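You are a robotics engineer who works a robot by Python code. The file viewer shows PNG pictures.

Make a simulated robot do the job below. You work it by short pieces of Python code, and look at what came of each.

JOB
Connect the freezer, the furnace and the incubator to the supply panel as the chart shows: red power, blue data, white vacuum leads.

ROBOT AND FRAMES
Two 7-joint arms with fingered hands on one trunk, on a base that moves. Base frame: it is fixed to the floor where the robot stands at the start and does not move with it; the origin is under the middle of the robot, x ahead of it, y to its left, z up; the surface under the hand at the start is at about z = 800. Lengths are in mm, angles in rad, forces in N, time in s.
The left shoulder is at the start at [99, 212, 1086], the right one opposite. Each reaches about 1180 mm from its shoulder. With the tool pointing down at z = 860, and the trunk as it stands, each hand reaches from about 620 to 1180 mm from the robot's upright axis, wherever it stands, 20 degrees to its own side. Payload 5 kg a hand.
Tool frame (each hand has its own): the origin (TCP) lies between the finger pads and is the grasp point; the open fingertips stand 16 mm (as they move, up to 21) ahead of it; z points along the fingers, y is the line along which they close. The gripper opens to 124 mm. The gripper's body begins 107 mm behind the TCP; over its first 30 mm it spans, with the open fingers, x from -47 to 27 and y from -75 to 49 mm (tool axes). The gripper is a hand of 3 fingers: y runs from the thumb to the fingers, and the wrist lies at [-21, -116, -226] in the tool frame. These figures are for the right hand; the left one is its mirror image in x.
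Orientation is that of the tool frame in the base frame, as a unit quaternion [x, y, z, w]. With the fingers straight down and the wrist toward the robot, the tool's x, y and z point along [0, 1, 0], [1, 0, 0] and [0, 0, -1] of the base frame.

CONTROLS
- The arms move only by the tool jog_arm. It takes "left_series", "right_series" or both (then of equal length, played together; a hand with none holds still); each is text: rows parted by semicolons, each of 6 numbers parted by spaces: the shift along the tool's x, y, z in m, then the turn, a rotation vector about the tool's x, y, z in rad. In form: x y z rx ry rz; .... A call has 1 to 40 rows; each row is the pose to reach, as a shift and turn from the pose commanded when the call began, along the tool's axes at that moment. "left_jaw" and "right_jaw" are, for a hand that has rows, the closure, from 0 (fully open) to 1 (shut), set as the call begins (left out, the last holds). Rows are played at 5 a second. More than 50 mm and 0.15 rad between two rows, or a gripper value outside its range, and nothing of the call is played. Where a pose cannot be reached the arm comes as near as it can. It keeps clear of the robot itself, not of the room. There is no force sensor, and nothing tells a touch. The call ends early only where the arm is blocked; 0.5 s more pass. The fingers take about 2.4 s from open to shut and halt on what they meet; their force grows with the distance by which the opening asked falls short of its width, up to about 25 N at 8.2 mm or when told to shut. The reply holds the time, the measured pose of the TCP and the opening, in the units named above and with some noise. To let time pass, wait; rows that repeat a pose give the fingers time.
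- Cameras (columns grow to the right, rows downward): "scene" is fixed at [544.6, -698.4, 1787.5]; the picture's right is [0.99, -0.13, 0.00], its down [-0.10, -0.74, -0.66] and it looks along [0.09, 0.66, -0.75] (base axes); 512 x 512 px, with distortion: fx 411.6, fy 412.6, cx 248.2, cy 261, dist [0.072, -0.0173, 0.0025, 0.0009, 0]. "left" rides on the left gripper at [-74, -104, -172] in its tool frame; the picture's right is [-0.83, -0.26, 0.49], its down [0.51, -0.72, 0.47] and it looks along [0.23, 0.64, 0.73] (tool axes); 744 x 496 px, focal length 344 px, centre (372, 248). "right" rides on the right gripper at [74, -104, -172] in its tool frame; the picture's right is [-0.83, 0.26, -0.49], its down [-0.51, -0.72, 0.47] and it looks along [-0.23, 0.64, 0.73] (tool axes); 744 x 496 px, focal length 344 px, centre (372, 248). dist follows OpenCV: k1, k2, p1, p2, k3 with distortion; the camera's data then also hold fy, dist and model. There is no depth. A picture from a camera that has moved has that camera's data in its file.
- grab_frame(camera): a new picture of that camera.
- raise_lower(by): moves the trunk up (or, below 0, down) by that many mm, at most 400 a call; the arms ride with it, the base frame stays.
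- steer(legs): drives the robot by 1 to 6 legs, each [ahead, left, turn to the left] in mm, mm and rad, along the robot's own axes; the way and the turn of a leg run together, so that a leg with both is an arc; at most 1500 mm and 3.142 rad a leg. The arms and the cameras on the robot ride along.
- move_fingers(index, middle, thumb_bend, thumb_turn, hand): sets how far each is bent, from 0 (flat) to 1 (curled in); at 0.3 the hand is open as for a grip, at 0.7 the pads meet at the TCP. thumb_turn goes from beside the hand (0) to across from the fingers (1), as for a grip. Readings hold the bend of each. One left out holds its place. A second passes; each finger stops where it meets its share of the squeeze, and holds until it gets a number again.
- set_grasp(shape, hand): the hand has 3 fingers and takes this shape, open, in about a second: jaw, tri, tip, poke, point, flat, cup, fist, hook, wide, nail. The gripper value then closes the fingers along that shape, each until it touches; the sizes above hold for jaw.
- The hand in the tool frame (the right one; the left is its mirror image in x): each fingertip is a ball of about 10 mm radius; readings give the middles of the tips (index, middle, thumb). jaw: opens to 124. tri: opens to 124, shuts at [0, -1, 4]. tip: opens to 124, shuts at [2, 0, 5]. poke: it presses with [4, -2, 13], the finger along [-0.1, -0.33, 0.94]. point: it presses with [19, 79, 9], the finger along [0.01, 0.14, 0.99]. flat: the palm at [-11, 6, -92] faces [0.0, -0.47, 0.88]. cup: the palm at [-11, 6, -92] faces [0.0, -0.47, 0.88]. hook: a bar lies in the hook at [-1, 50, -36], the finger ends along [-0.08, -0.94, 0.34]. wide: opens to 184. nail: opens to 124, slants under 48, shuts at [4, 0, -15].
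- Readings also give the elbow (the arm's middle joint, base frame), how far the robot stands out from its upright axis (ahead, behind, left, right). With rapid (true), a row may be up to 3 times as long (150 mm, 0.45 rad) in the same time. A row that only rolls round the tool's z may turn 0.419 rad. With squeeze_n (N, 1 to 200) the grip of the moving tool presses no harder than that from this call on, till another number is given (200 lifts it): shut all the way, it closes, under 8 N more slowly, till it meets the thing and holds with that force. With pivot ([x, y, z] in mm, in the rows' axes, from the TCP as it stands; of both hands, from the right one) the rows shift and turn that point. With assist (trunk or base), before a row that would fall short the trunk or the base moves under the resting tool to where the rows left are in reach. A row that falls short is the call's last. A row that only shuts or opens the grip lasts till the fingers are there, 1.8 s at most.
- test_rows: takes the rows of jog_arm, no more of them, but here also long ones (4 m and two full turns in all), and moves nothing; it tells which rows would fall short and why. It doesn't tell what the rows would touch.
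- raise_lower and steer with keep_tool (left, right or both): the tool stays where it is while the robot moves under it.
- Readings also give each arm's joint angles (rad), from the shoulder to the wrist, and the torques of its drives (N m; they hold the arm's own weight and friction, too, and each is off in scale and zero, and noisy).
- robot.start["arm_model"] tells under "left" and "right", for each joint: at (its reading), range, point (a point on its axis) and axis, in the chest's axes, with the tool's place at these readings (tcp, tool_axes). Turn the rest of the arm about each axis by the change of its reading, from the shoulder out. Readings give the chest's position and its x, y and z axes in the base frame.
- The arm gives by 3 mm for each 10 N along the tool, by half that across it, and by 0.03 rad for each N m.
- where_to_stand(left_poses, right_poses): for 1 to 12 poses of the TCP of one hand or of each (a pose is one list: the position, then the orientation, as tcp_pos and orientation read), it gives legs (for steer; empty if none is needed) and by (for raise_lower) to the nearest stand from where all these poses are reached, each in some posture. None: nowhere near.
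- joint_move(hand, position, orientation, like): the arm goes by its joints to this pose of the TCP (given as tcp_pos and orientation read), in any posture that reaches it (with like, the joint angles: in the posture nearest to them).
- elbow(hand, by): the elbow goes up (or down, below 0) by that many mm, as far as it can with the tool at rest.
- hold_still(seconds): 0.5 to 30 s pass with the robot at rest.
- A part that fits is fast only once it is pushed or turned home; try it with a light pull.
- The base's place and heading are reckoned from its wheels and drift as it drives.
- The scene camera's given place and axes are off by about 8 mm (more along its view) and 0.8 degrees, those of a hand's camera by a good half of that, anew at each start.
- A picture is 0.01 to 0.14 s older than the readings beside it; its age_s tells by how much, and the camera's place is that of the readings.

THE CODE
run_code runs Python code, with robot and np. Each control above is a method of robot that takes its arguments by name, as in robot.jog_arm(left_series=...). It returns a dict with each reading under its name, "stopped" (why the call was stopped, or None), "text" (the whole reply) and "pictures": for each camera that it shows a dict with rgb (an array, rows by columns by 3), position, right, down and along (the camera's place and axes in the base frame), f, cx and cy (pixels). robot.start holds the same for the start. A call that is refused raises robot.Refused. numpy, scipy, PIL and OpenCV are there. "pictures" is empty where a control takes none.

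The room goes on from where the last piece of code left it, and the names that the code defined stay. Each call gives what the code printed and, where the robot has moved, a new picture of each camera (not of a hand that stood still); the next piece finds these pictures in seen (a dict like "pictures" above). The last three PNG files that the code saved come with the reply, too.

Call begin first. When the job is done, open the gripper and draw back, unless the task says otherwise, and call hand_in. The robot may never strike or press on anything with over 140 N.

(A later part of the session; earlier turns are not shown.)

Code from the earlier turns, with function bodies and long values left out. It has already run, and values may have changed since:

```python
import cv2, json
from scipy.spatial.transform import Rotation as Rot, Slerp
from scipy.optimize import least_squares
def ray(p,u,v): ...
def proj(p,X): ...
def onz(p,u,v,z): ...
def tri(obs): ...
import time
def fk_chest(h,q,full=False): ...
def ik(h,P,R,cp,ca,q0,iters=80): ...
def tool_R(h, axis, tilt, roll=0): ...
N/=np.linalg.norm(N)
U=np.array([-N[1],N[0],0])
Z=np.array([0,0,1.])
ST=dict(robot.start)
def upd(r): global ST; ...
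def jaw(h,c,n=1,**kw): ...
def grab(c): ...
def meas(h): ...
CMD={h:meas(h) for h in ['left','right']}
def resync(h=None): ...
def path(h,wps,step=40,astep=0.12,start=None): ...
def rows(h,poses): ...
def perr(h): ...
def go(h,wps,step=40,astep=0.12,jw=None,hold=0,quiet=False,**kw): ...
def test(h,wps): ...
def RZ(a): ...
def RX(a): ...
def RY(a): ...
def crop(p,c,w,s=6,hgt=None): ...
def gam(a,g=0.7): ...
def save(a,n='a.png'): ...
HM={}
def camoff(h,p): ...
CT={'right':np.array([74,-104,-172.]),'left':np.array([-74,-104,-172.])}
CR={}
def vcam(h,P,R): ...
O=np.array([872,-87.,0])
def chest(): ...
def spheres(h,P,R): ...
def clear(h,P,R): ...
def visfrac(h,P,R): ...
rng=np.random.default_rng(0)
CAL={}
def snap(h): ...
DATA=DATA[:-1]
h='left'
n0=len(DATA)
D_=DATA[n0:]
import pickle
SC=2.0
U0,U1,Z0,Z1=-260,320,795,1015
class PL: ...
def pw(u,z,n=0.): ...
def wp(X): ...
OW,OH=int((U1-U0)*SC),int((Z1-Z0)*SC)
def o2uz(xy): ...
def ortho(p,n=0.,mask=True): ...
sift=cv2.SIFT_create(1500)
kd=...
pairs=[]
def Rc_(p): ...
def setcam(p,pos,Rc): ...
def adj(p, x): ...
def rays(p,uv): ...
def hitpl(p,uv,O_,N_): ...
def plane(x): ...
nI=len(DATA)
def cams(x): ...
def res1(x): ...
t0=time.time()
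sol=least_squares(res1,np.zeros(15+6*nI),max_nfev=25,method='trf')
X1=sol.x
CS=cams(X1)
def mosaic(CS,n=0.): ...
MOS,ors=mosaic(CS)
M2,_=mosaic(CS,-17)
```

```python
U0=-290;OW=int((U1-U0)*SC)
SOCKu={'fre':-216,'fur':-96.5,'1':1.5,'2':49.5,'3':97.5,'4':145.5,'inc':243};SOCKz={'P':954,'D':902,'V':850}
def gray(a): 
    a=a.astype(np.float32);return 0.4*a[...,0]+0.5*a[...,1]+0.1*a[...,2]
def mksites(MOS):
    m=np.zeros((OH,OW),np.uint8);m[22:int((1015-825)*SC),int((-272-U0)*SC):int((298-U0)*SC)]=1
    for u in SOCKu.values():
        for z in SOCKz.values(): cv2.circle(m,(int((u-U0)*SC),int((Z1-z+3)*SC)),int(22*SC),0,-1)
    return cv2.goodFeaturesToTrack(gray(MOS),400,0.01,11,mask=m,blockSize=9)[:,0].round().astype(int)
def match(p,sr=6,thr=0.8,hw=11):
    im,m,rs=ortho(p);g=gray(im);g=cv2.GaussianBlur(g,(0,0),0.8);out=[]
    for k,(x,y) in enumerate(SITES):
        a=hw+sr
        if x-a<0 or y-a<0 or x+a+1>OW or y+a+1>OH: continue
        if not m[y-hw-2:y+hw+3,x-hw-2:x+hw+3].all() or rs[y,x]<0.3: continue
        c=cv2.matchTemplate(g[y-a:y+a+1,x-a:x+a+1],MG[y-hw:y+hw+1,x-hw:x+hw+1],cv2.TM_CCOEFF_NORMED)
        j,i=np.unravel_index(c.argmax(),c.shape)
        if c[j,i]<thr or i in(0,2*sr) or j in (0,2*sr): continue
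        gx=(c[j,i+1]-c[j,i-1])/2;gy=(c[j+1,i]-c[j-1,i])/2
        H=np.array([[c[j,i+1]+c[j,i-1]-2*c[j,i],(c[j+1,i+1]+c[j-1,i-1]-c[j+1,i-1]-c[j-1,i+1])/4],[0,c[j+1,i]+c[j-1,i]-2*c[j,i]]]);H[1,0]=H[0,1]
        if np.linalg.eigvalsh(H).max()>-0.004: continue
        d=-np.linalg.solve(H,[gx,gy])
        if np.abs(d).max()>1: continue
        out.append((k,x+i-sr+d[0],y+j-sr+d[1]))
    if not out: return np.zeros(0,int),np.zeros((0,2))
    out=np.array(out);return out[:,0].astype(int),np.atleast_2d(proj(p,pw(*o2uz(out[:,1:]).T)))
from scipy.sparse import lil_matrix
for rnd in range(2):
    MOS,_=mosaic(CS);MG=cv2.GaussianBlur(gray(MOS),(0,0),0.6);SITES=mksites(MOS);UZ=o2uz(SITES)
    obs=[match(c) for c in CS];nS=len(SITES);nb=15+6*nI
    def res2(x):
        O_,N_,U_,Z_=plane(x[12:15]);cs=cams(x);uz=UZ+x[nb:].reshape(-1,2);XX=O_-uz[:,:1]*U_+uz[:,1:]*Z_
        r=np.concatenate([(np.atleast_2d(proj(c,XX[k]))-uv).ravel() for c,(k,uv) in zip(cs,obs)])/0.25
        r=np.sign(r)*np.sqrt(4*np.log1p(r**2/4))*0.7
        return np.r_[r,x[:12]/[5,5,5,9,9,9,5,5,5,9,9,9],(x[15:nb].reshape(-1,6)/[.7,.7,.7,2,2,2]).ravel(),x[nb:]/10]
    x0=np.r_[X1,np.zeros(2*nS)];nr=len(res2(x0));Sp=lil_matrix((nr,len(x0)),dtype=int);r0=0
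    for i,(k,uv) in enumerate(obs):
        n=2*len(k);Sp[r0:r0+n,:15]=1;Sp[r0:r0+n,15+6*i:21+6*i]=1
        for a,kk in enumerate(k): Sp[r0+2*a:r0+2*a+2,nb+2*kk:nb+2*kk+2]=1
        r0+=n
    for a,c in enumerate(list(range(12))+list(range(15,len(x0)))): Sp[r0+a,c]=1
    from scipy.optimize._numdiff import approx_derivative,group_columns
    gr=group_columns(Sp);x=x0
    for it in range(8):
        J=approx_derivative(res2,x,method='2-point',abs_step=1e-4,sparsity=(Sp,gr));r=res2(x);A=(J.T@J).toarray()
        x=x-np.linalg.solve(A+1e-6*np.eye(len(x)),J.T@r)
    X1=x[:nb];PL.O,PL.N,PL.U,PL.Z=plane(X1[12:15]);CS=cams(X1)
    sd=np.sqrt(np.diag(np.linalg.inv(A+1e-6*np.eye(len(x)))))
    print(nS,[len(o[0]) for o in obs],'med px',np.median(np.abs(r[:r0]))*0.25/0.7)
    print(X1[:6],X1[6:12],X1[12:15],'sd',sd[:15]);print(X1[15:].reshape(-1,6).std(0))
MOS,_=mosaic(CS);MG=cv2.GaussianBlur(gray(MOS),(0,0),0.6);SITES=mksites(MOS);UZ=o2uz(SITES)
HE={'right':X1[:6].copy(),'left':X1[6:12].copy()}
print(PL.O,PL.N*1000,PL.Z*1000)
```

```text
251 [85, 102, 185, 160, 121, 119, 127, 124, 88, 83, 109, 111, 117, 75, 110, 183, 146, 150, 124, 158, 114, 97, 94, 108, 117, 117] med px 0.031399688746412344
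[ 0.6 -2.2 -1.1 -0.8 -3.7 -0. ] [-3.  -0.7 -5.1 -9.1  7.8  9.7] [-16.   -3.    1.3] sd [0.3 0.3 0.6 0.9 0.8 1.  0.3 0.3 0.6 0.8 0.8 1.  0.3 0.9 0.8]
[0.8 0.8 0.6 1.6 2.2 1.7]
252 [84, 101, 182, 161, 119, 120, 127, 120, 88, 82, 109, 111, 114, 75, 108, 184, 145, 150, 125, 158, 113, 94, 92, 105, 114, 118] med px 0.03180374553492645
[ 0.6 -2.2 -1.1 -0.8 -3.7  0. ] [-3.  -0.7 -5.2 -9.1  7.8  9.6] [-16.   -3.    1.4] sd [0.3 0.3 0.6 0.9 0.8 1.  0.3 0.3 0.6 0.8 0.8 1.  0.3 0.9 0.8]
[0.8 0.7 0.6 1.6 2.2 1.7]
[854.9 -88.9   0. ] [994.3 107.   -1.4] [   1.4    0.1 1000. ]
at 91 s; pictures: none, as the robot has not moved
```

```python
np.set_printoptions(precision=2)
for h in ['right','left']:
    ds=[(d,c) for d,c in zip(DATA,CS) if d['h']==h]
    t=np.array([d['meas'][1].T@(d['position']-d['meas'][0]) for d,c in ds]);Rm=Rot.from_matrix([d['meas'][1].T@Rc_(d) for d,c in ds])
    print(h,'nominal',t.mean(0),t.std(0),(Rm*Rm.mean().inv()).as_rotvec().std(0)*1000)
    CT[h]=t.mean(0);CR[h]=Rm.mean().as_matrix()
TT={};TR={}
for h in ['right','left']:
    TT[h]=CT[h]+CR[h]@HE[h][:3];TR[h]=CR[h]@Rot.from_rotvec(HE[h][3:]/1000).as_matrix()
def tcp_of(p):
    R_=Rc_(p)@TR[p['h']].T;return p['position']-R_@TT[p['h']],R_
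for h in ['right','left']:
  for key in ['meas','cmd']:
    e=np.array([np.r_[tcp_of(c)[0]-d[key][0],Rot.from_matrix(tcp_of(c)[1]@d[key][1].T).as_rotvec()*1000] for d,c in zip(DATA,CS) if d['h']==h]);print(h,key,e.mean(0),e.std(0))
def locate(p,verbose=False):
    c0=adj(p,HE[p['h']]);c=c0;x=np.zeros(6);n=0;rm=-1
    for sr in (9,4):
        k,uv=match(c,sr);n=len(k)
        if n<6: break
        XX=pw(*UZ[k].T)
        def f(x):
            r=(proj(adj(c0,x),XX)-uv).ravel()/(0.15 if sr==4 else 0.5);return np.r_[np.sign(r)*np.sqrt(4*np.log1p(r**2/4))*0.7,x/[.8,.8,.8,2,2,2]]
        x=least_squares(f,x).x;c=adj(c0,x);rm=np.median(np.abs(proj(c,XX)-uv))
    c['n']=n;c['corr']=x
    if verbose: print('locate',p['h'],n,round(rm,2),x)
    return c
# socket mouths: plane sweep
def patch(p,u,z,n,w=14,s=8):
    a=np.arange(-w*s,w*s+1)/s;uu,zz=np.meshgrid(u+a,z-a);X=pw(uu,zz,n).reshape(-1,3);uv=proj(p,X).reshape(len(a),len(a),2).astype(np.float32)
    ok=cv2.remap(HM[p['h']],uv[...,0],uv[...,1],cv2.INTER_NEAREST).all()
    v=pw(u,z,n)-p['position'];r_=np.linalg.norm(v)
    return cv2.remap(p['rgb'],uv[...,0],uv[...,1],cv2.INTER_CUBIC).astype(np.float32),ok*(344*abs(v@PL.N)/r_**2)**2
rowsI=[]
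for u,z in [(49.5,954),(49.5,902),(49.5,850)]:
    row=[]
    for n in [-12,-13,-14,-15,-16,-17]:
        ps=[patch(c,u,z,n) for c in CS];row.append(sum(a*w for a,w in ps)/sum(w for a,w in ps))
    rowsI.append(np.hstack(row))
save(gam(np.clip(np.vstack(rowsI)*1.5,0,255),0.8))
```

```text
right nominal [  74.06 -103.86 -172.16] [0.86 1.02 0.96] [1.37 1.41 1.26]
left nominal [ -72.72 -103.71 -171.93] [0.82 0.97 0.82] [1.69 1.47 1.75]
right meas [-0.06  0.22  0.09  0.23 -0.04 -0.09] [0.61 0.64 0.76 1.96 2.46 1.46]
right cmd [ 0.43  0.77 -0.02  1.5   1.67 -0.27] [1.08 0.46 1.   2.22 3.44 2.4 ]
left meas [ 0.1   0.19  0.02 -0.52  0.44 -0.63] [0.5  0.46 0.8  2.11 2.56 1.25]
left cmd [ 0.02  1.22 -0.   -1.04 -0.58  0.72] [0.91 0.93 1.23 1.35 2.89 2.09]
at 91 s; pictures: a.png
```

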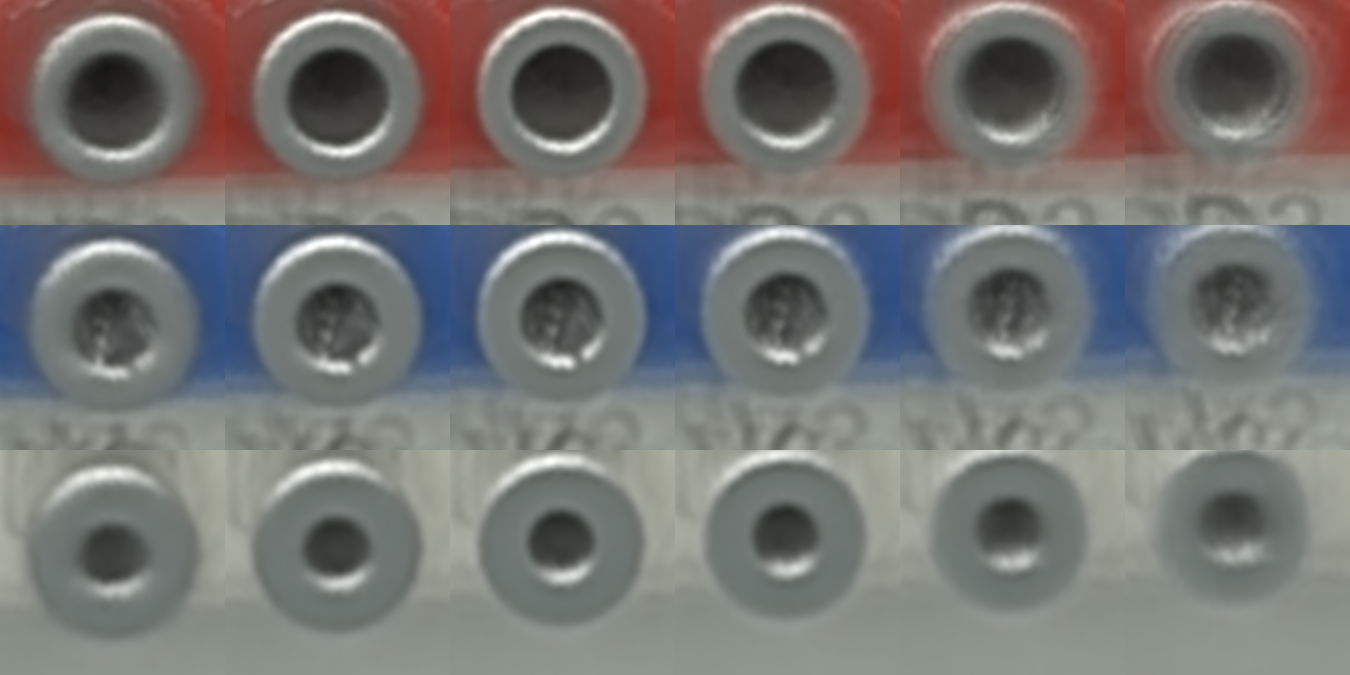

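```python
from scipy.ndimage import map_coordinates
from scipy.optimize import minimize
NF=-13.8
def meanpatch(u,z,n):
    ps=[patch(c,u,z,n) for c in CS];return sum(a*w for a,w in ps)/sum(w for a,w in ps)
th=np.linspace(0,2*np.pi,72,endpoint=False)
fit={};tiles=[]
for rz,z in {'P':956.2,'D':904.2,'V':852.2}.items():
    row=[]
    for cu,u in SOCKu.items():
        A=meanpatch(u,z,NF)
        def edge(r0,r1,c):
            rr=np.arange(r0,r1,0.05)
            pr_=np.stack([map_coordinates(A[...,k],[112-8*(c[1]+np.outer(np.sin(th),rr)),112+8*(c[0]+np.outer(np.cos(th),rr))],order=1) for k in range(3)],-1)
            from scipy.ndimage import gaussian_filter1d
            g=np.linalg.norm(gaussian_filter1d(pr_,3,axis=1,order=1),axis=2);return rr[g.argmax(1)]
        c=np.zeros(2)
        for it in range(3):
            e=edge(9.3,11.8,c)
            s_=least_squares(lambda x:e-x[2]-x[0]*np.cos(th)-x[1]*np.sin(th),[0,0,10.5],loss='cauchy',f_scale=0.15).x;c=c+s_[:2]
        ri={'P':6.4,'D':5.3,'V':4.3}[rz];e=edge(ri-1.2,ri+1.2,c)
        s2=least_squares(lambda x:e-x[2]-x[0]*np.cos(th)-x[1]*np.sin(th),[0,0,ri],loss='cauchy',f_scale=0.15).x
        fit[rz+cu]=(u+c[0],z+c[1]);print(rz,cu,np.array([u+c[0],z+c[1],s_[2]]),s2)
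        row.append(A[::2,::2])
    tiles.append(np.hstack(row))
save(gam(np.clip(np.vstack(tiles)*1.5,0,255),0.8))
```

```text
P fre [-216.31  956.3    10.6 ] [-0.05 -0.11  6.24]
P fur [-96.39 956.21  10.59] [0.01 0.02 6.27]
P 1 [  1.51 956.26  10.58] [-0.   -0.03  6.25]
P 2 [ 49.45 956.25  10.59] [ 0.   -0.01  6.24]
P 3 [ 97.36 956.3   10.59] [-0.01 -0.01  6.22]
P 4 [145.16 956.32  10.61] [ 0.08 -0.03  6.19]
P inc [242.96 956.24  10.55] [0.03 0.02 6.27]
D fre [-216.32  904.45   10.6 ] [-0.13  0.13  4.7 ]
D fur [-96.41 904.34  10.62] [-0.02 -0.06  5.04]
D 1 [  1.44 904.39  10.62] [-0.02 -0.06  5.02]
D 2 [ 49.37 904.42  10.61] [-0.03 -0.08  5.  ]
D 3 [ 97.27 904.43  10.63] [ 0.03 -0.    4.99]
D 4 [145.15 904.41  10.61] [0.03 0.01 5.01]
D inc [242.95 904.37  10.58] [ 0.04 -0.52  5.44]
V fre [-216.41  851.82   10.17] [-0.05  0.55  4.03]
V fur [-96.43 851.85  10.16] [-0.09  0.59  3.96]
V 1 [  1.54 851.89  10.15] [-0.13  0.57  3.96]
V 2 [ 49.4  851.85  10.13] [-0.11  0.58  3.95]
V 3 [ 97.37 851.94  10.15] [-0.14  0.56  3.95]
V 4 [145.23 851.96  10.16] [-0.13  0.6   3.97]
V inc [242.94 852.11  10.19] [-0.08  0.53  3.96]
at 91 s; pictures: a.png
```

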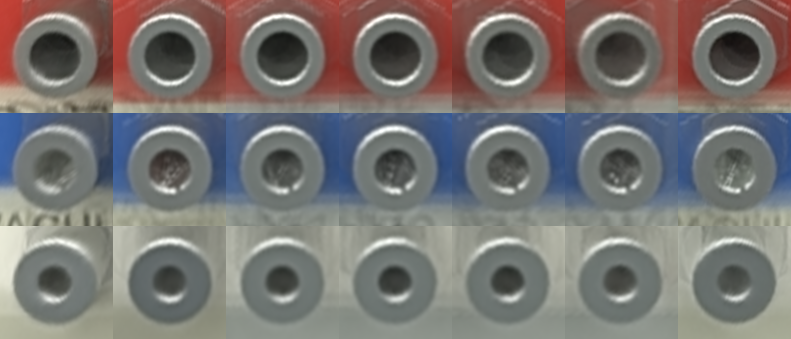

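```python
SOCKu={'fre':-216.3,'fur':-96.4,'1':1.5,'2':49.4,'3':97.3,'4':145.2,'inc':242.95};SOCKz={'P':956.3,'D':904.4,'V':852.5}
def sock(row,col,n=NF): return pw(SOCKu[col],SOCKz[row],n)
def topview(p,z=812,s=1.6,ur=(-330,380),nr=(-420,10)):
    uu,nn=np.meshgrid(np.arange(ur[0],ur[1],1/s),np.arange(nr[1],nr[0],-1/s))
    X=pw(uu,z,nn).reshape(-1,3);uv=proj(p,X).reshape(*uu.shape,2).astype(np.float32);d=((X-p['position'])@p['along']).reshape(uu.shape)
    im=cv2.remap(p['rgb'],uv[...,0],uv[...,1],cv2.INTER_CUBIC);m=cv2.remap(HM[p['h']],uv[...,0],uv[...,1],cv2.INTER_NEAREST)*(d>20)
    im=im*m[...,None].astype(np.uint8)
    for u in range(int(np.ceil(ur[0]/50))*50,int(ur[1]),50):
        cv2.putText(im,str(u),(int((u-ur[0])*s)-10,im.shape[0]-14),0,0.4,(255,255,0));cv2.line(im,(int((u-ur[0])*s),im.shape[0]-10),(int((u-ur[0])*s),im.shape[0]),(255,255,0))
    for n in range(int(np.ceil(nr[0]/50))*50,int(nr[1]),50):
        cv2.putText(im,str(n),(12,int((nr[1]-n)*s)+4),0,0.4,(255,255,0));cv2.line(im,(0,int((nr[1]-n)*s)),(10,int((nr[1]-n)*s)),(255,255,0))
    return im
# views from above the two ends
Rl=tool_R('left',U,0.3);Rr=tool_R('right',-U,0.3)
wl=[(pw(-290,960,-210),Rl)];wr=[(pw(340,960,-210),Rr)]
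print(test('left',wl),test('right',wr))
go('left',wl,hold=1);go('right',wr,hold=1)
TL=[locate(snap('left'),True)];TR_=[locate(snap('right'),True)]
a=topview(TL[0],ur=(-330,25));b=topview(TR_[0],ur=(25,380));save(np.hstack([a,b]))
```

```text
every row is in reach
left fingertips at the last pose, as now bent (base frame): [[644.0, 182.0, 955.0], [613.0, 174.0, 1017.0], [587.0, 176.0, 957.0]] every row is in reach
right fingertips at the last pose, as now bent (base frame): [[711.0, -446.0, 955.0], [679.0, -444.0, 1018.0], [655.0, -453.0, 957.0]]
left at [617.1 177.2 962.3] err [0.73 0.08 2.01] [0.07 0.16 0.27] open 38.9 t 93.0
right at [ 684.2 -448.7  961.4] err [0.43 0.57 1.11] [-0.16  0.03 -0.09] open 36.4 t 96.4
locate left 67 0.04 [-0.29 -0.23  0.44 -0.52  1.27 -0.56]
locate right 59 0.02 [-0.8  -0.69 -0.79  0.69 -2.11 -0.16]
at 96 s; pictures: scene, right, left, a.png
```

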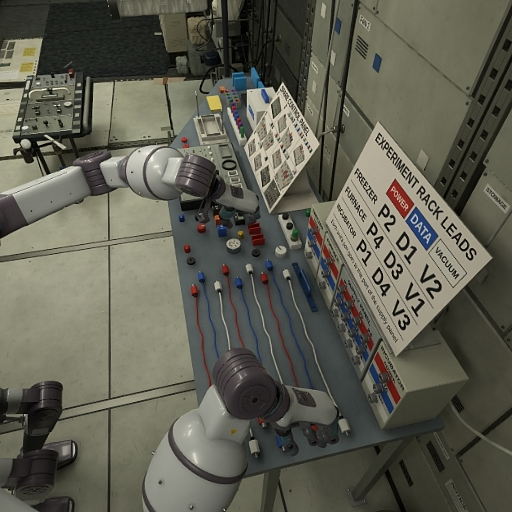

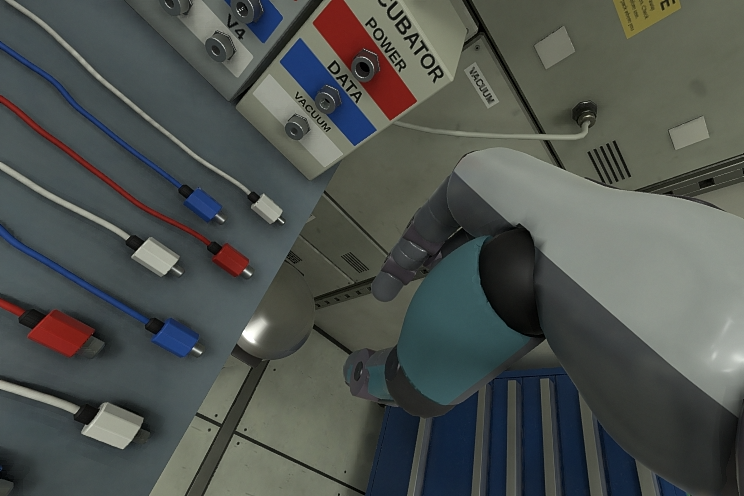

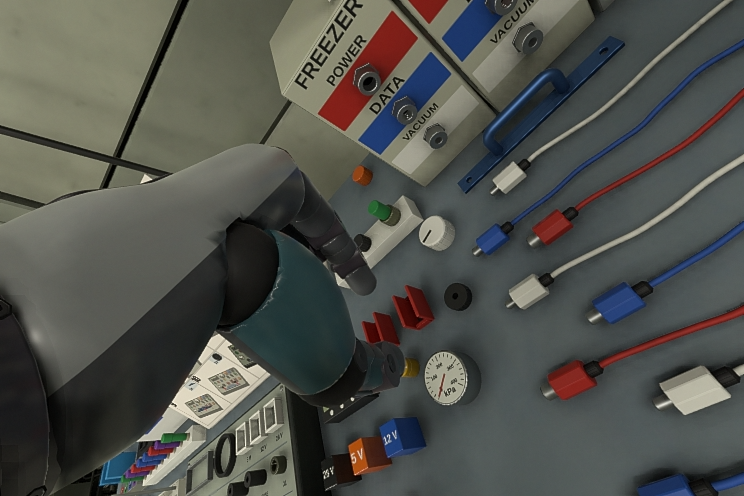

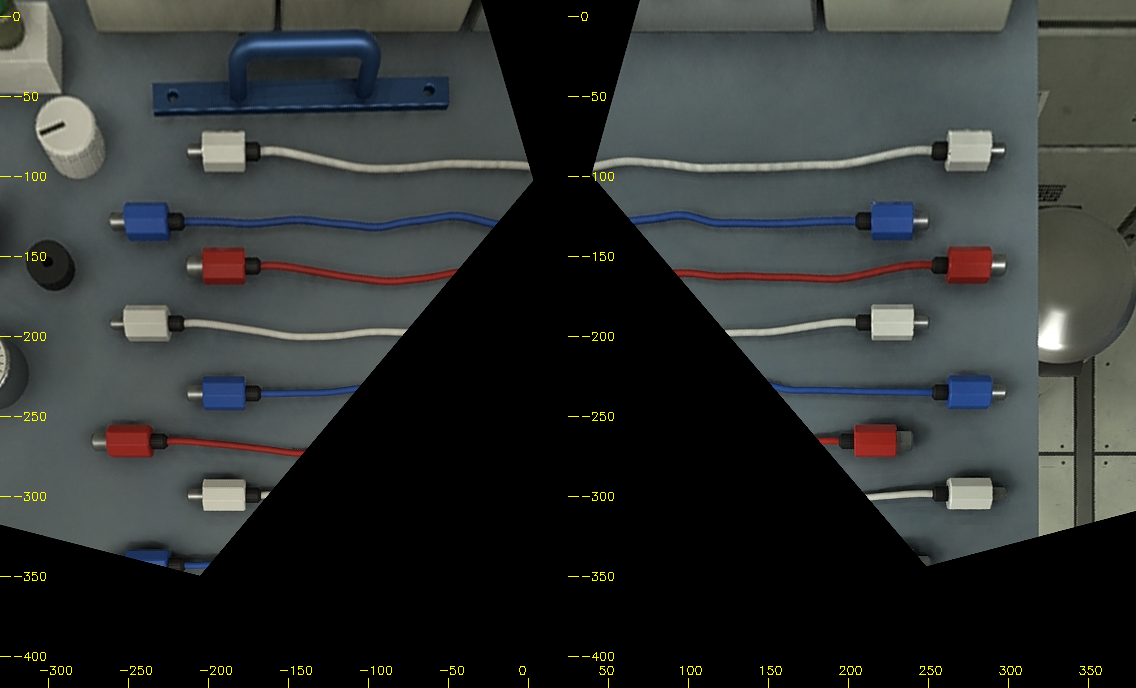

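```python
for (ul,ur,n_,z_,yaw) in [(-300,345,-330,930,0),(-230,270,-330,920,0.7),(-230,270,-200,920,0.7)]:
    wl=[(pw(ul,z_,n_),RZ(-yaw)@Rl)];wr=[(pw(ur,z_,n_),RZ(yaw)@Rr)]
    tl,tr=test('left',wl),test('right',wr);print(tl[:60],tr[:60])
    if tl.startswith('every'): go('left',wl,hold=1);TL.append(locate(snap('left'),True))
    if tr.startswith('every'): go('right',wr,hold=1);TR_.append(locate(snap('right'),True))
a=topview(TL[1],ur=(-330,25));b=topview(TR_[1],ur=(25,380));save(np.hstack([a,b])[300:])
```

```text
every row is in reach
left fingertips at the last pose, as n every row is in reach
right fingertips at the last pose, as 
left at [497.8 176.6 930.7] err [1.85 2.38 0.25] [0.24 0.18 0.19] open 38.9 t 97.9
locate left 31 0.05 [-0.33  0.27 -0.83  0.75  0.82 -0.27]
right at [ 563.6 -467.7  929.6] err [-1.35 -0.62 -0.85] [-0.08 -0.02  0.08] open 36.4 t 99.4
locate right 24 0.03 [-0.43 -0.76  0.92  0.91 -0.7  -0.39]
every row is in reach
left fingertips at the last pose, as n every row is in reach
right fingertips at the last pose, as 
left at [502.2 104.8 919.4] err [-1.22  0.18 -1.05] [ 0.05 -0.02  0.29] open 38.9 t 101.0
locate left 3 -1 [0. 0. 0. 0. 0. 0.]
right at [ 555.9 -391.8  921.4] err [-1.01  0.71  0.95] [-0.34 -0.02  0.07] open 36.4 t 102.6
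locate right 76 0.03 [ 0.49  0.06  0.53 -0.72 -0.38 -2.16]
every row is in reach
left fingertips at the last pose, as n every row is in reach
right fingertips at the last pose, as 
left at [633.4 120.4 918.3] err [ 0.73  1.87 -1.97] [-0.16  0.12  0.29] open 38.9 t 104.2
locate left 65 0.03 [-0.12 -0.44 -1.08  0.45 -0.75 -0.22]
right at [ 686.5 -378.6  922.7] err [0.33 0.   2.43] [-0.07  0.24 -0.14] open 36.4 t 105.8
locate right 55 0.02 [-0.11 -0.1  -0.63  1.05 -0.32 -0.44]
at 106 s; pictures: scene, right, left, a.png
```

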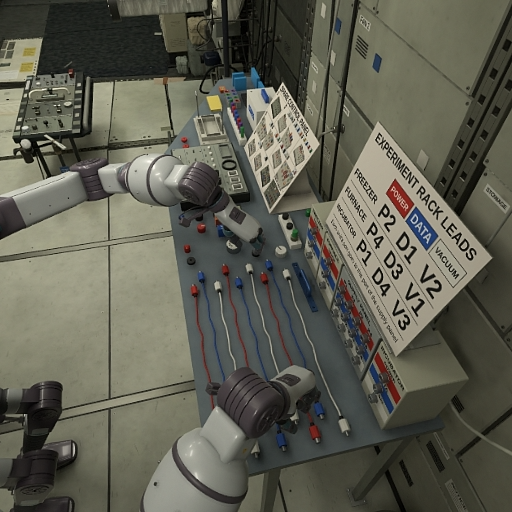

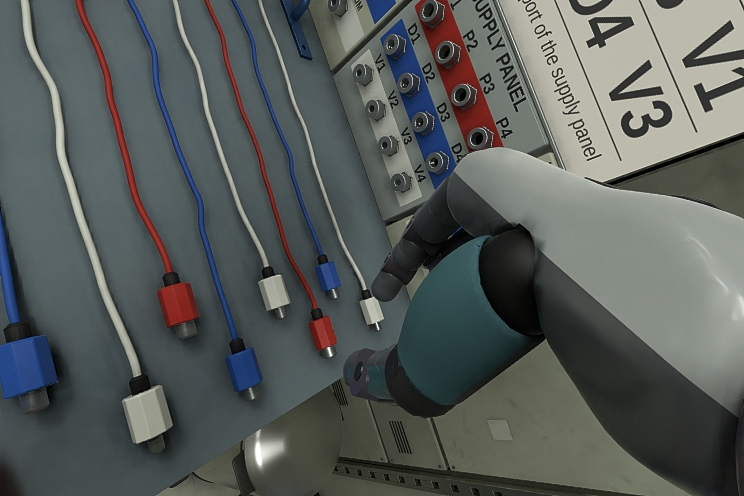

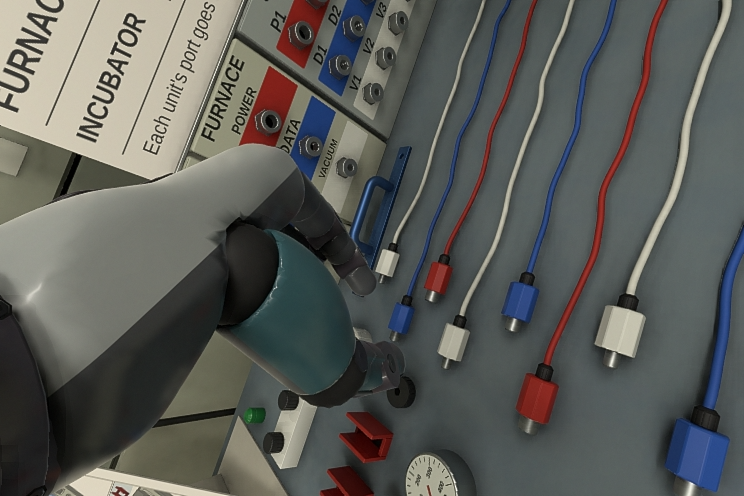

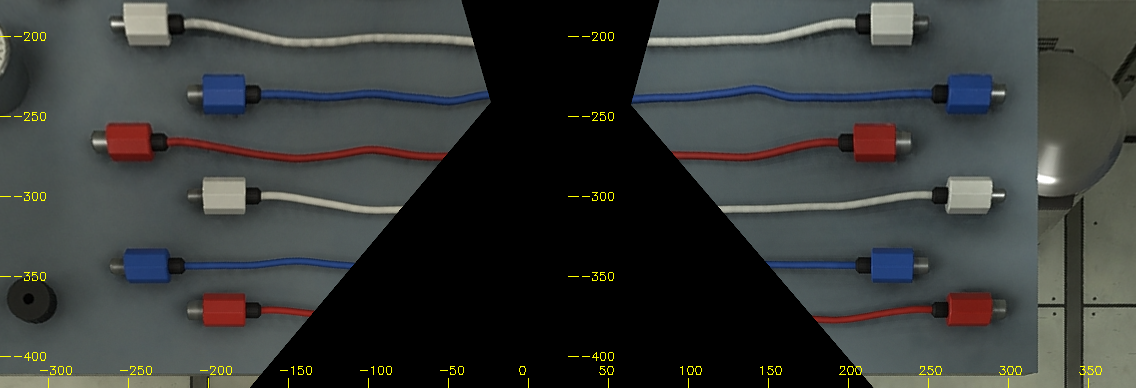

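```python
from scipy.ndimage import gaussian_filter
DIM=dict(W=20.,L=26.,Lp=10.,Lb=9.,rb=5.3,rp={'V':3.7,'D':4.8,'P':6.0})
def hit_convex(o,Pts,planes):
    # is the segment from the camera o to each point blocked by the convex body (planes: n.x<=d)?
    n,d=planes;v=Pts-o;den=v@n.T;num=d-n@o
    with np.errstate(divide='ignore',invalid='ignore'): t=num/den
    tin=np.where(den<0,t,-1e9).max(1);tout=np.where(den>0,t,1e9).min(1)
    return (tin<tout)&(tin<1)&(tout>0)
def prism(r,x0,x1,k,e=0.12):
    a=np.arange(k)*2*np.pi/k;n=np.vstack([np.c_[np.zeros(k),np.cos(a),np.sin(a)],[[1,0,0],[-1,0,0]]]);return n,np.r_[np.full(k,r-e),x1-e,-x0-e]
def edges(o,kind,D=DIM,insert=None):
    # sample points and tangents in the plug's frame; o is the camera in that frame
    W,L,Lp,Lb,rb=D['W'],D['L'],D['Lp'],D['Lb'],D['rb'];rp=D['rp'][kind];Rv=W/2/np.cos(np.pi/8);P_=[];T_=[];G_=[]
    va=(np.arange(9)+0.5)*np.pi/4;V=np.c_[np.zeros(9),np.cos(va),np.sin(va)]*Rv;ex=np.array([1.,0,0])
    fa=np.arange(9)*np.pi/4;front=(o[1]*np.cos(fa)+o[2]*np.sin(fa))>W/2
    for i in range(8):
        sil=front[i]!=front[i+1]
        for s in np.linspace(-0.4,0.4,9): P_.append(V[i]+ex*s*L);T_.append(ex);G_.append(0 if sil else 1)
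        for sx in (1,-1):
            for s in (0.25,0.5,0.75): P_.append(V[i]*(1-s)+V[i+1]*s+ex*sx*L/2);T_.append((V[i+1]-V[i])/np.linalg.norm(V[i+1]-V[i]));G_.append(2)
    ph=np.arctan2(o[2],o[1]);dd=np.hypot(o[1],o[2])
    for r,x0,x1,g in ((rp,L/2,L/2+Lp,3),(rb,-L/2,-L/2-Lb,5)):
        for sg in (1,-1):
            a=ph+sg*np.arccos(min(1,r/dd))
            for s in np.linspace(0.12,0.8,5): P_.append([x0+(x1-x0)*s,r*np.cos(a),r*np.sin(a)]);T_.append(ex);G_.append(g)
        if g==3:
            for a in np.linspace(0,2*np.pi,16,endpoint=False): P_.append([x1-0.15,(r-.15)*np.cos(a),(r-.15)*np.sin(a)]);T_.append([0,-np.sin(a),np.cos(a)]);G_.append(4)
        for a in np.linspace(0,2*np.pi,12,endpoint=False): P_.append([x0,r*np.cos(a),r*np.sin(a)]);T_.append([0,-np.sin(a),np.cos(a)]);G_.append(6)
    return np.array(P_,float),np.array(T_,float),np.array(G_)
def visible(o,P_,kind,D=DIM):
    W,L=D['W'],D['L']
    return ~(hit_convex(o,P_,prism(W/2,-L/2,L/2,8))|hit_convex(o,P_,prism(D['rp'][kind],L/2-1,L/2+D['Lp'],24,0.4))|hit_convex(o,P_,prism(D['rb'],-L/2-D['Lb'],-L/2+1,24,0.3)))
def smooth(p):
    if 'sm' not in p: p['sm']=gaussian_filter(np.sqrt(p['rgb'].astype(np.float32))*16,(0.5,0.5,0))
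    return p['sm']
def search(p,uv,nrm,rg):
    s=np.arange(-rg-0.5,rg+0.51,0.125);Q=(uv[:,None]+s[None,:,None]*nrm[:,None]).astype(np.float32);t=np.c_[-nrm[:,1],nrm[:,0]].astype(np.float32)
    pf=sum(cv2.remap(smooth(p),Q[...,0]+k*t[:,None,0],Q[...,1]+k*t[:,None,1],cv2.INTER_CUBIC) for k in (-0.7,0,0.7))/3
    g=np.linalg.norm(pf[:,8:]-pf[:,:-8],axis=2);s=s[4:-4]
    pk=np.zeros_like(g,bool);pk[:,1:-1]=(g[:,1:-1]>=g[:,:-2])&(g[:,1:-1]>g[:,2:])
    sc=np.minimum(g,40)*pk*np.exp(-(s/rg)**2*1.2);i=sc.argmax(1);gg=g[np.arange(len(g)),i]*(sc.max(1)>0)
    return s[i],np.clip((gg-5)/20,0,1)
def occl(p,X,occ):
    bad=np.zeros(len(X),bool);o=p['position'];v=X-o;Ld=np.linalg.norm(v,axis=1);v=v/Ld[:,None]
    for c,r in occ:
        t=v@(c-o);d=np.linalg.norm((c-o)-t[:,None]*v,axis=1)
        bad|=(d<r)&(t<Ld+2)
    return bad
def gather(p,C,Rp,kind,rg,D=DIM,occ=(),usemask=True):
    o=Rp.T@(p['position']-C);P_,T_,G_=edges(o,kind,D);X=C+P_@Rp.T
    if (C-p['position'])@p['along']<40: return None
    uv=proj(p,X);t=proj(p,X+T_@Rp.T*0.1)-uv;tl=np.linalg.norm(t,axis=1);nrm=np.c_[-t[:,1],t[:,0]]/(tl[:,None]+1e-9)
    ok=visible(o,P_,kind,D)&(uv[:,0]>6)&(uv[:,0]<737)&(uv[:,1]>6)&(uv[:,1]<489)&(tl>0.2*tl.max())
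    mk=p.get('mask',HM[p['h']] if usemask else None)
    if mk is not None: ok[ok]=mk[uv[ok,1].round().astype(int),uv[ok,0].round().astype(int)]>0
    if len(occ): ok&=~occl(p,X,occ)
    if ok.sum()<5: return None
    d,w=search(p,uv[ok],nrm[ok],rg);w=w*np.array([1,0.5,1,1,0.7,0.6,0.5])[G_[ok]]
    return dict(idx=np.where(ok)[0],o=o,P=P_[ok],G=G_[ok],tgt=uv[ok]+d[:,None]*nrm[ok],nrm=nrm[ok],w=w,uv=uv[ok])
def fitplug(views,C,Rp,kind,sched=(5,4,3,2,1.5,1.2),prior=(5,5,5,.3,.2,.2),occ=(),D=DIM,xf=None):
    # xf: per view (R,t) that carries the plug from the reference placement to that view's
    C=np.array(C,float);C0,R0_=C.copy(),Rp.copy();xf=xf or [(np.eye(3),np.zeros(3))]*len(views);x=np.zeros(6)
    def pose(x): return C0+R0_@x[:3],R0_@Rot.from_rotvec(x[3:]).as_matrix()
    for rg in sched:
        C,Rp=pose(x)
        gs=[gather(p,A@C+b,A@Rp,kind,rg,D,occ[i] if len(occ) else ()) for i,(p,(A,b)) in enumerate(zip(views,xf))]
        def raw(x):
            C,Rp=pose(x);return [((proj(p,(C+g['P']@Rp.T)@A.T+b)-g['tgt'])*g['nrm']).sum(1) for p,g,(A,b) in zip(views,gs,xf) if g]
        if not any(gs): return C,Rp,dict(n=0,rms=9,sd=np.full(6,9.))
        w=np.concatenate([g['w'] for g in gs if g]);fs=0.15*rg+0.1
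        def f(x):
            r=np.concatenate(raw(x));return np.r_[np.sign(r)*np.sqrt(np.log1p((r/fs)**2)*w)*fs/0.5,x/np.array(prior)]
        s=least_squares(f,x,x_scale=[1,1,1,.05,.05,.05],max_nfev=12);x=s.x
    r=np.concatenate(raw(x));C,Rp=pose(x)
    return C,Rp,dict(n=int(((np.abs(r)<0.5)*w).sum()),of=len(w),rms=round(float(np.median(np.abs(r[w>0.2]))),2) if (w>0.2).any() else 9,sd=np.sqrt(np.diag(np.linalg.inv(s.jac.T@s.jac))),gs=gs)
def overlay(p,C,Rp,kind,w=70,s=6,extra=(),g=0.75,rot=True,dots=True):
    c=proj(p,C);im=gam(crop(p,c,w,s),g).copy();o=Rp.T@(p['position']-C);P_,T_,G_=edges(o,kind);ok=visible(o,P_,kind)
    def px(X): return (np.atleast_2d(proj(p,X))-c+w/2)*s
    if dots:
        for q in px(C+P_[ok]@Rp.T): cv2.circle(im,tuple((q*8).round().astype(int)),8,(0,255,0),-1,cv2.LINE_AA,3)
    for X in extra:
        for q in px(X): cv2.circle(im,tuple((q*8).round().astype(int)),8,(255,255,0),-1,cv2.LINE_AA,3)
    return im
def frame(a,up=None):
    a=np.array(a,float);a/=np.linalg.norm(a);up=Z if up is None else up;s=np.cross(up,a);s/=np.linalg.norm(s);return np.stack([a,s,np.cross(a,s)],1)
LEAD={1:('V',-190,-84),2:('D',-238,-128),3:('P',-190,-156),4:('V',-238,-192),5:('D',-190,-235),6:('P',-249,-265),7:('V',-190,-299),8:('D',-238,-343),9:('P',-190,-371)}
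PLUG={}
def good_views(vs,C):
    out=[]
    for p in vs:
        uv=proj(p,C);d=(C-p['position'])@p['along']
        if 60<d<330 and 25<uv[0]<720 and 25<uv[1]<470 and HM[p['h']][int(uv[1]),int(uv[0])]: out.append(p)
    return out
ALLV=TL+TR_+CS
for i,(k,u,n) in LEAD.items():
    for h in ['left','right']:
        C=pw(u+(466 if h=='right' else 0),812,n);vs=good_views(ALLV,C)
        C,Rp,info=fitplug(vs,C,frame(PL.U if h=='left' else -PL.U),k)
        PLUG[i,h]=(C,Rp,vs);print(i,h,len(vs),wp(C),np.degrees(Rot.from_matrix(frame(PL.U if h=='left' else -PL.U).T@Rp).as_rotvec()),info['n'],info['of'],info['rms'])
save(np.vstack([np.hstack([overlay(PLUG[i,h][2][j],*PLUG[i,h][:2],LEAD[i][0],80,5) for i in (6,7,8)]) for h,j in (('left',0),('right',1))]))
```

```text
1 left 7 [-190.35  809.28  -82.74] [ 1.78 -0.37 -0.34] 323 718 0.29
1 right 3 [274.72 809.35 -82.41] [-2.59 -0.17  0.32] 112 267 0.36
2 left 1 [-244.68  800.68 -123.54] [ 1.35 -2.12  1.1 ] 53 107 0.27
2 right 5 [ 226.96  809.57 -126.07] [-0.96 -0.34 -0.65] 189 541 0.35
3 left 6 [-190.48  809.1  -154.31] [ 1.23 -0.77  0.35] 272 655 0.28
3 right 4 [ 275.03  809.5  -154.53] [-4.68 -1.51  0.05] 177 433 0.32
4 left 3 [-238.24  808.58 -190.48] [-0.15 -0.18  0.14] 149 337 0.3
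4 right 5 [ 227.19  809.37 -190.21] [-0.76 -0.43  0.13] 238 537 0.32
5 left 4 [-190.13  809.05 -234.52] [ 1.83 -0.14  0.27] 164 440 0.28
5 right 4 [ 275.24  808.64 -233.86] [-2.16 -2.64 -0.69] 156 402 0.34
6 left 3 [-249.23  809.06 -264.99] [-5.99 -3.61  0.5 ] 118 323 0.34
6 right 4 [ 216.75  809.83 -264.65] [-0.02 -0.26 -0.31] 149 417 0.29
7 left 4 [-190.06  808.93 -298.71] [-0.51 -0.57  0.11] 174 434 0.27
7 right 4 [ 275.44  809.   -297.98] [-0.5  -3.02 -0.69] 174 421 0.33
8 left 3 [-237.88  809.09 -342.92] [-0.19 -3.87  0.89] 104 307 0.34
8 right 2 [ 227.55  806.49 -341.  ] [-2.65 -3.26 -1.95] 87 223 0.32
9 left 2 [-189.9   807.51 -370.28] [-8.25  0.14 -0.64] 88 211 0.27
9 right 2 [ 275.22  809.14 -370.23] [11.14 -3.65  0.27] 78 213 0.31
at 106 s; pictures: a.png
```

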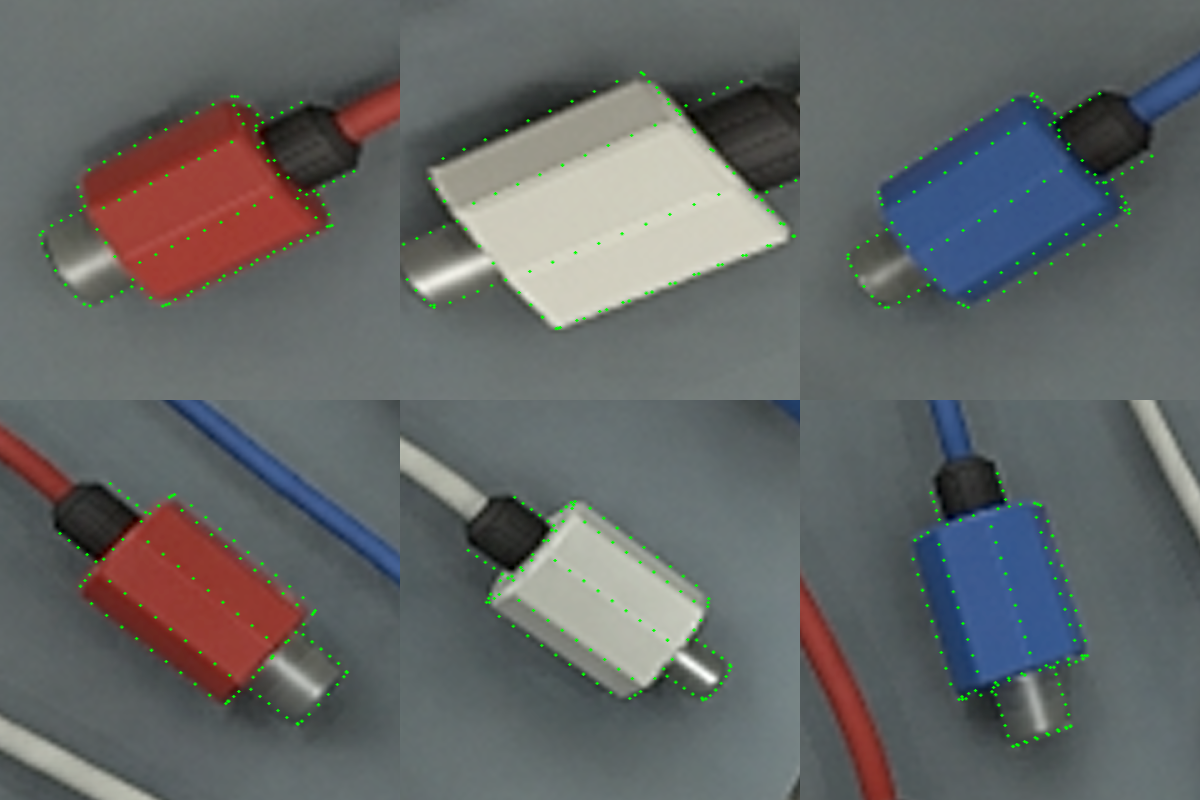

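```python
keys=list(PLUG.keys())
def mkD(d): return dict(W=d[0],L=d[1],Lp=d[2],Lb=DIM['Lb'],rb=d[3],rp={'V':d[4],'D':d[5],'P':d[6]})
d=np.array([19.2,26,9.6,5.0,3.6,4.7,5.8]);zc=809.3
xs={k:np.array([*wp(PLUG[k][0])[[0,2]],0.]) for k in keys};xs[2,'left']=np.array([-238.2,-126.3,0]);xs[8,'right']=np.array([227.3,-342.4,0])
def ppose(k,x,zc): return pw(x[0],zc,x[1]),RZ(x[2])@frame(PL.U if k[1]=='left' else -PL.U,PL.Z)
for rg in (2.5,1.5,1.2,1.0):
    D=mkD(d);Gs={k:[(p,gather(p,*ppose(k,xs[k],zc),LEAD[k[0]][0],rg,D)) for p in PLUG[k][2]] for k in keys}
    def rk(k,x,zc,Pl):
        C,Rp=ppose(k,x,zc);return np.concatenate([((proj(p,C+P_@Rp.T)-g['tgt'])*g['nrm']).sum(1)*np.sqrt(g['w']) for (p,g),P_ in zip([a for a in Gs[k] if a[1]],Pl)])
    def Pls(k,D): return [edges(g['o'],LEAD[k[0]][0],D)[0][g['idx']] for p,g in Gs[k] if g]
    Js=[];rs=[]
    for a,k in enumerate(keys):
        P0_=Pls(k,D);r=rk(k,xs[k],zc,P0_);J=np.zeros((len(r),8+3*len(keys)))
        for j in range(7): e=np.zeros(7);e[j]=.01;J[:,j]=(rk(k,xs[k],zc,Pls(k,mkD(d+e)))-r)/.01
        J[:,7]=(rk(k,xs[k],zc+.01,P0_)-r)/.01
        for j in range(3): e=np.zeros(3);e[j]=.001;J[:,8+3*a+j]=(rk(k,xs[k]+e,zc,P0_)-r)/.001
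        Js.append(J);rs.append(r)
    J=np.vstack(Js);r=np.concatenate(rs);dx=least_squares(lambda x:J@x+r,np.zeros(J.shape[1]),jac=lambda x:J,loss='cauchy',f_scale=0.25).x
    d=d+dx[:7];zc+=dx[7]
    for a,k in enumerate(keys): xs[k]=xs[k]+dx[8+3*a:11+3*a]
    print(d,zc,np.median(np.abs(J@dx+r)))
DIM.update(mkD(d))
for k in keys: PLUG[k]=(*ppose(k,xs[k],zc),PLUG[k][2]);print(k,xs[k][:2],round(np.degrees(xs[k][2]),1))
save(np.vstack([np.hstack([overlay(PLUG[i,h][2][j],*PLUG[i,h][:2],LEAD[i][0],80,5) for i in (6,7,8)]) for h,j in (('left',2),('right',0))]))
```

```text
[19.2  25.84  9.67  4.81  3.95  5.03  6.19] 809.7656504305029 0.2152311310486072
[19.2  25.82  9.67  4.81  3.98  5.05  6.23] 809.7742908465341 0.19018960298480317
[19.21 25.82  9.65  4.81  3.98  5.06  6.24] 809.7683089185899 0.18060636356688836
[19.2  25.83  9.64  4.81  3.98  5.06  6.23] 809.7841905312015 0.1617782011960293
(1, 'left') [-190.4   -82.81] -0.1
(1, 'right') [274.7 -82.4] 0.1
(2, 'left') [-238.23 -127.02] -0.0
(2, 'right') [ 226.86 -126.44] 0.2
(3, 'left') [-190.43 -154.86] 0.0
(3, 'right') [ 274.93 -154.38] -0.0
(4, 'left') [-238.26 -191.03] -0.0
(4, 'right') [ 227.16 -190.36] 0.1
(5, 'left') [-190.18 -235.05] 0.0
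(5, 'right') [ 275.12 -234.28] -0.1
(6, 'left') [-248.71 -265.16] -0.2
(6, 'right') [ 216.59 -264.98] 0.1
(7, 'left') [-190.08 -299.13] 0.1
(7, 'right') [ 275.21 -298.1 ] 0.2
(8, 'left') [-238.07 -343.3 ] 0.3
(8, 'right') [ 227.19 -342.52] -0.5
(9, 'left') [-189.89 -370.68] -0.1
(9, 'right') [ 275.06 -370.36] 0.0
at 106 s; pictures: a.png
```

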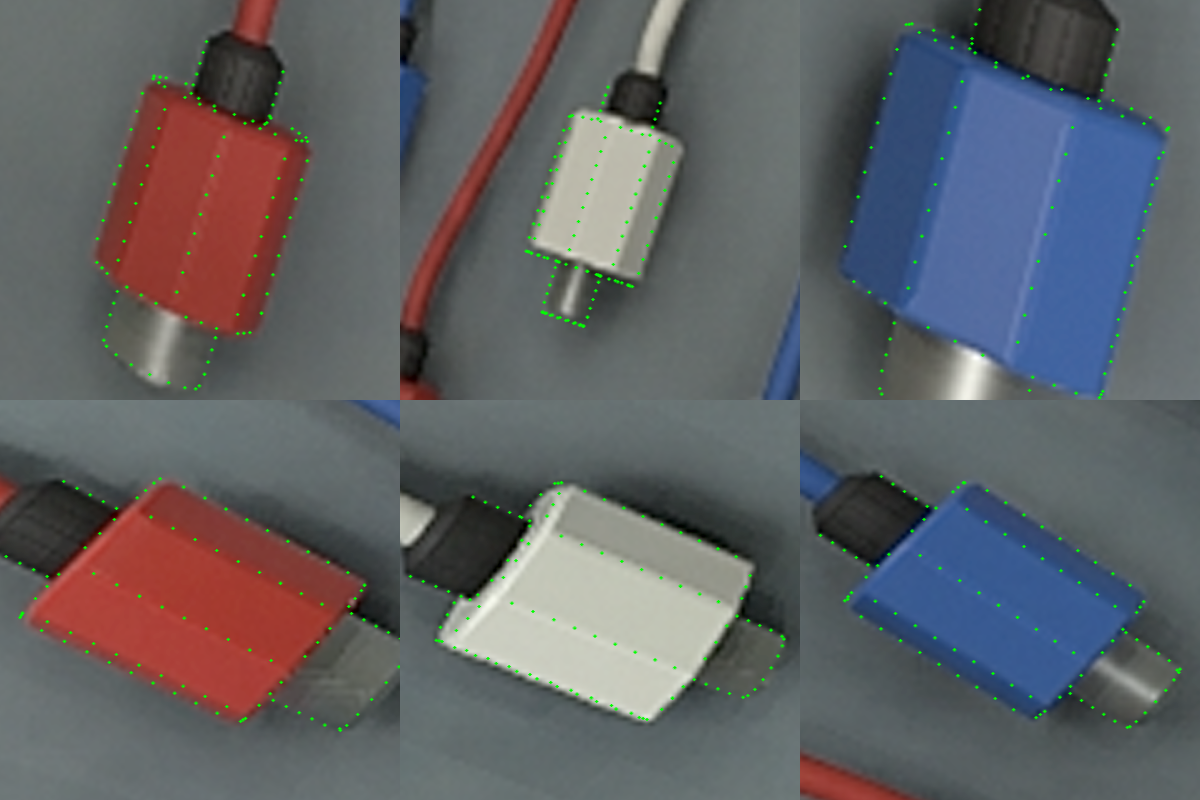

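```python
np.set_printoptions(precision=1)
DIM['Lp']=9.8
HS=['left','right']
def go2(wl,wr,step=40,astep=0.12,jw=None,hold=0,quiet=False,**kw):
    W={'left':wl,'right':wr};ps={h:[] for h in HS};cur=dict(CMD)
    for a,b in zip(wl,wr):
        seg={'left':a,'right':b};n=max(len(path(h,[seg[h]],step,astep,cur[h])) for h in HS)
        for h in HS:
            P,R=cur[h];P1,R1=seg[h];P1=np.array(P1,float);R1=R if R1 is None else R1;rv=Rot.from_matrix(R1@R.T).as_rotvec()
            ps[h]+=[(P+(P1-P)*i/n,Rot.from_rotvec(rv*i/n).as_matrix()@R) for i in range(1,n+1)];cur[h]=(P1,R1)
    for h in HS: ps[h]+=[ps[h][-1]]*hold
    for i in range(0,len(ps['left']),40):
        a={}
        for h in HS:
            a[h+'_series']=rows(h,ps[h][i:i+40])
            if jw is not None: a[h+'_jaw']=jw
        r=upd(robot.jog_arm(**a,**kw))
        if r['stopped']: print(r['text'][:400]);resync();return False
        for h in HS: CMD[h]=ps[h][i:i+40][-1]
    if not quiet:
        for h in HS: print(h,'at',wp(meas(h)[0]),'err',*perr(h),'open',ST[h+'_opening'],'t',ST['time'])
    return True
PC={'right':np.array([1.3,-1,3.7]),'left':np.array([-1.3,-1,3.7])}
TILT=0.65
def pinch(h,C,a,tilt=None,back=3,dz=1.2,roll=0):
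    R=tool_R(h,a,TILT if tilt is None else tilt,roll);return C-a*back+Z*dz-R@PC[h],R
def up(p,d): return (p[0]+Z*d,p[1])
g={h:pinch(h,PLUG[7,h][0],PLUG[7,h][1][:,0]) for h in HS}
for h in HS:
    for i in (1,7,9):
        p_=pinch(h,PLUG[i,h][0],PLUG[i,h][1][:,0]);print(h,i,test(h,[up(p_,60),p_]).split('\n')[0])
go2([up(g['left'],70),up(g['left'],25)],[up(g['right'],70),up(g['right'],25)],jw=0.77,hold=2)
for h in HS: print(ST[h+'_fingertips'],ST[h+'_joint angles'])
```

```text
left 1 every row is in reach
left 7 every row is in reach
left 9 every row is in reach
right 1 every row is in reach
right 7 every row is in reach
right 9 every row is in reach
left at [-184.8  840.2 -297.2] err [ 1.1 -0.9  0.5] [ 0.2  0.1 -0.1] open 28.4 t 108.5
right at [ 271.7  839.1 -296.7] err [ 0.5 -0.7 -0.6] [-0.  -0.1 -0.2] open 28.7 t 108.5
[[-1.7, 23.8, 5.0], [13.6, -4.4, -57.4], [0.5, -25.0, 3.2]] [1.965, 0.641, -1.428, 1.998, 0.546, -1.96, 0.897]
[[1.2, 23.0, 5.1], [-13.0, -3.7, -57.1], [-0.4, -24.9, 4.8]] [1.494, 0.728, -0.831, 2.061, 0.237, -1.953, 0.44]
at 108 s; pictures: scene, right, left
```

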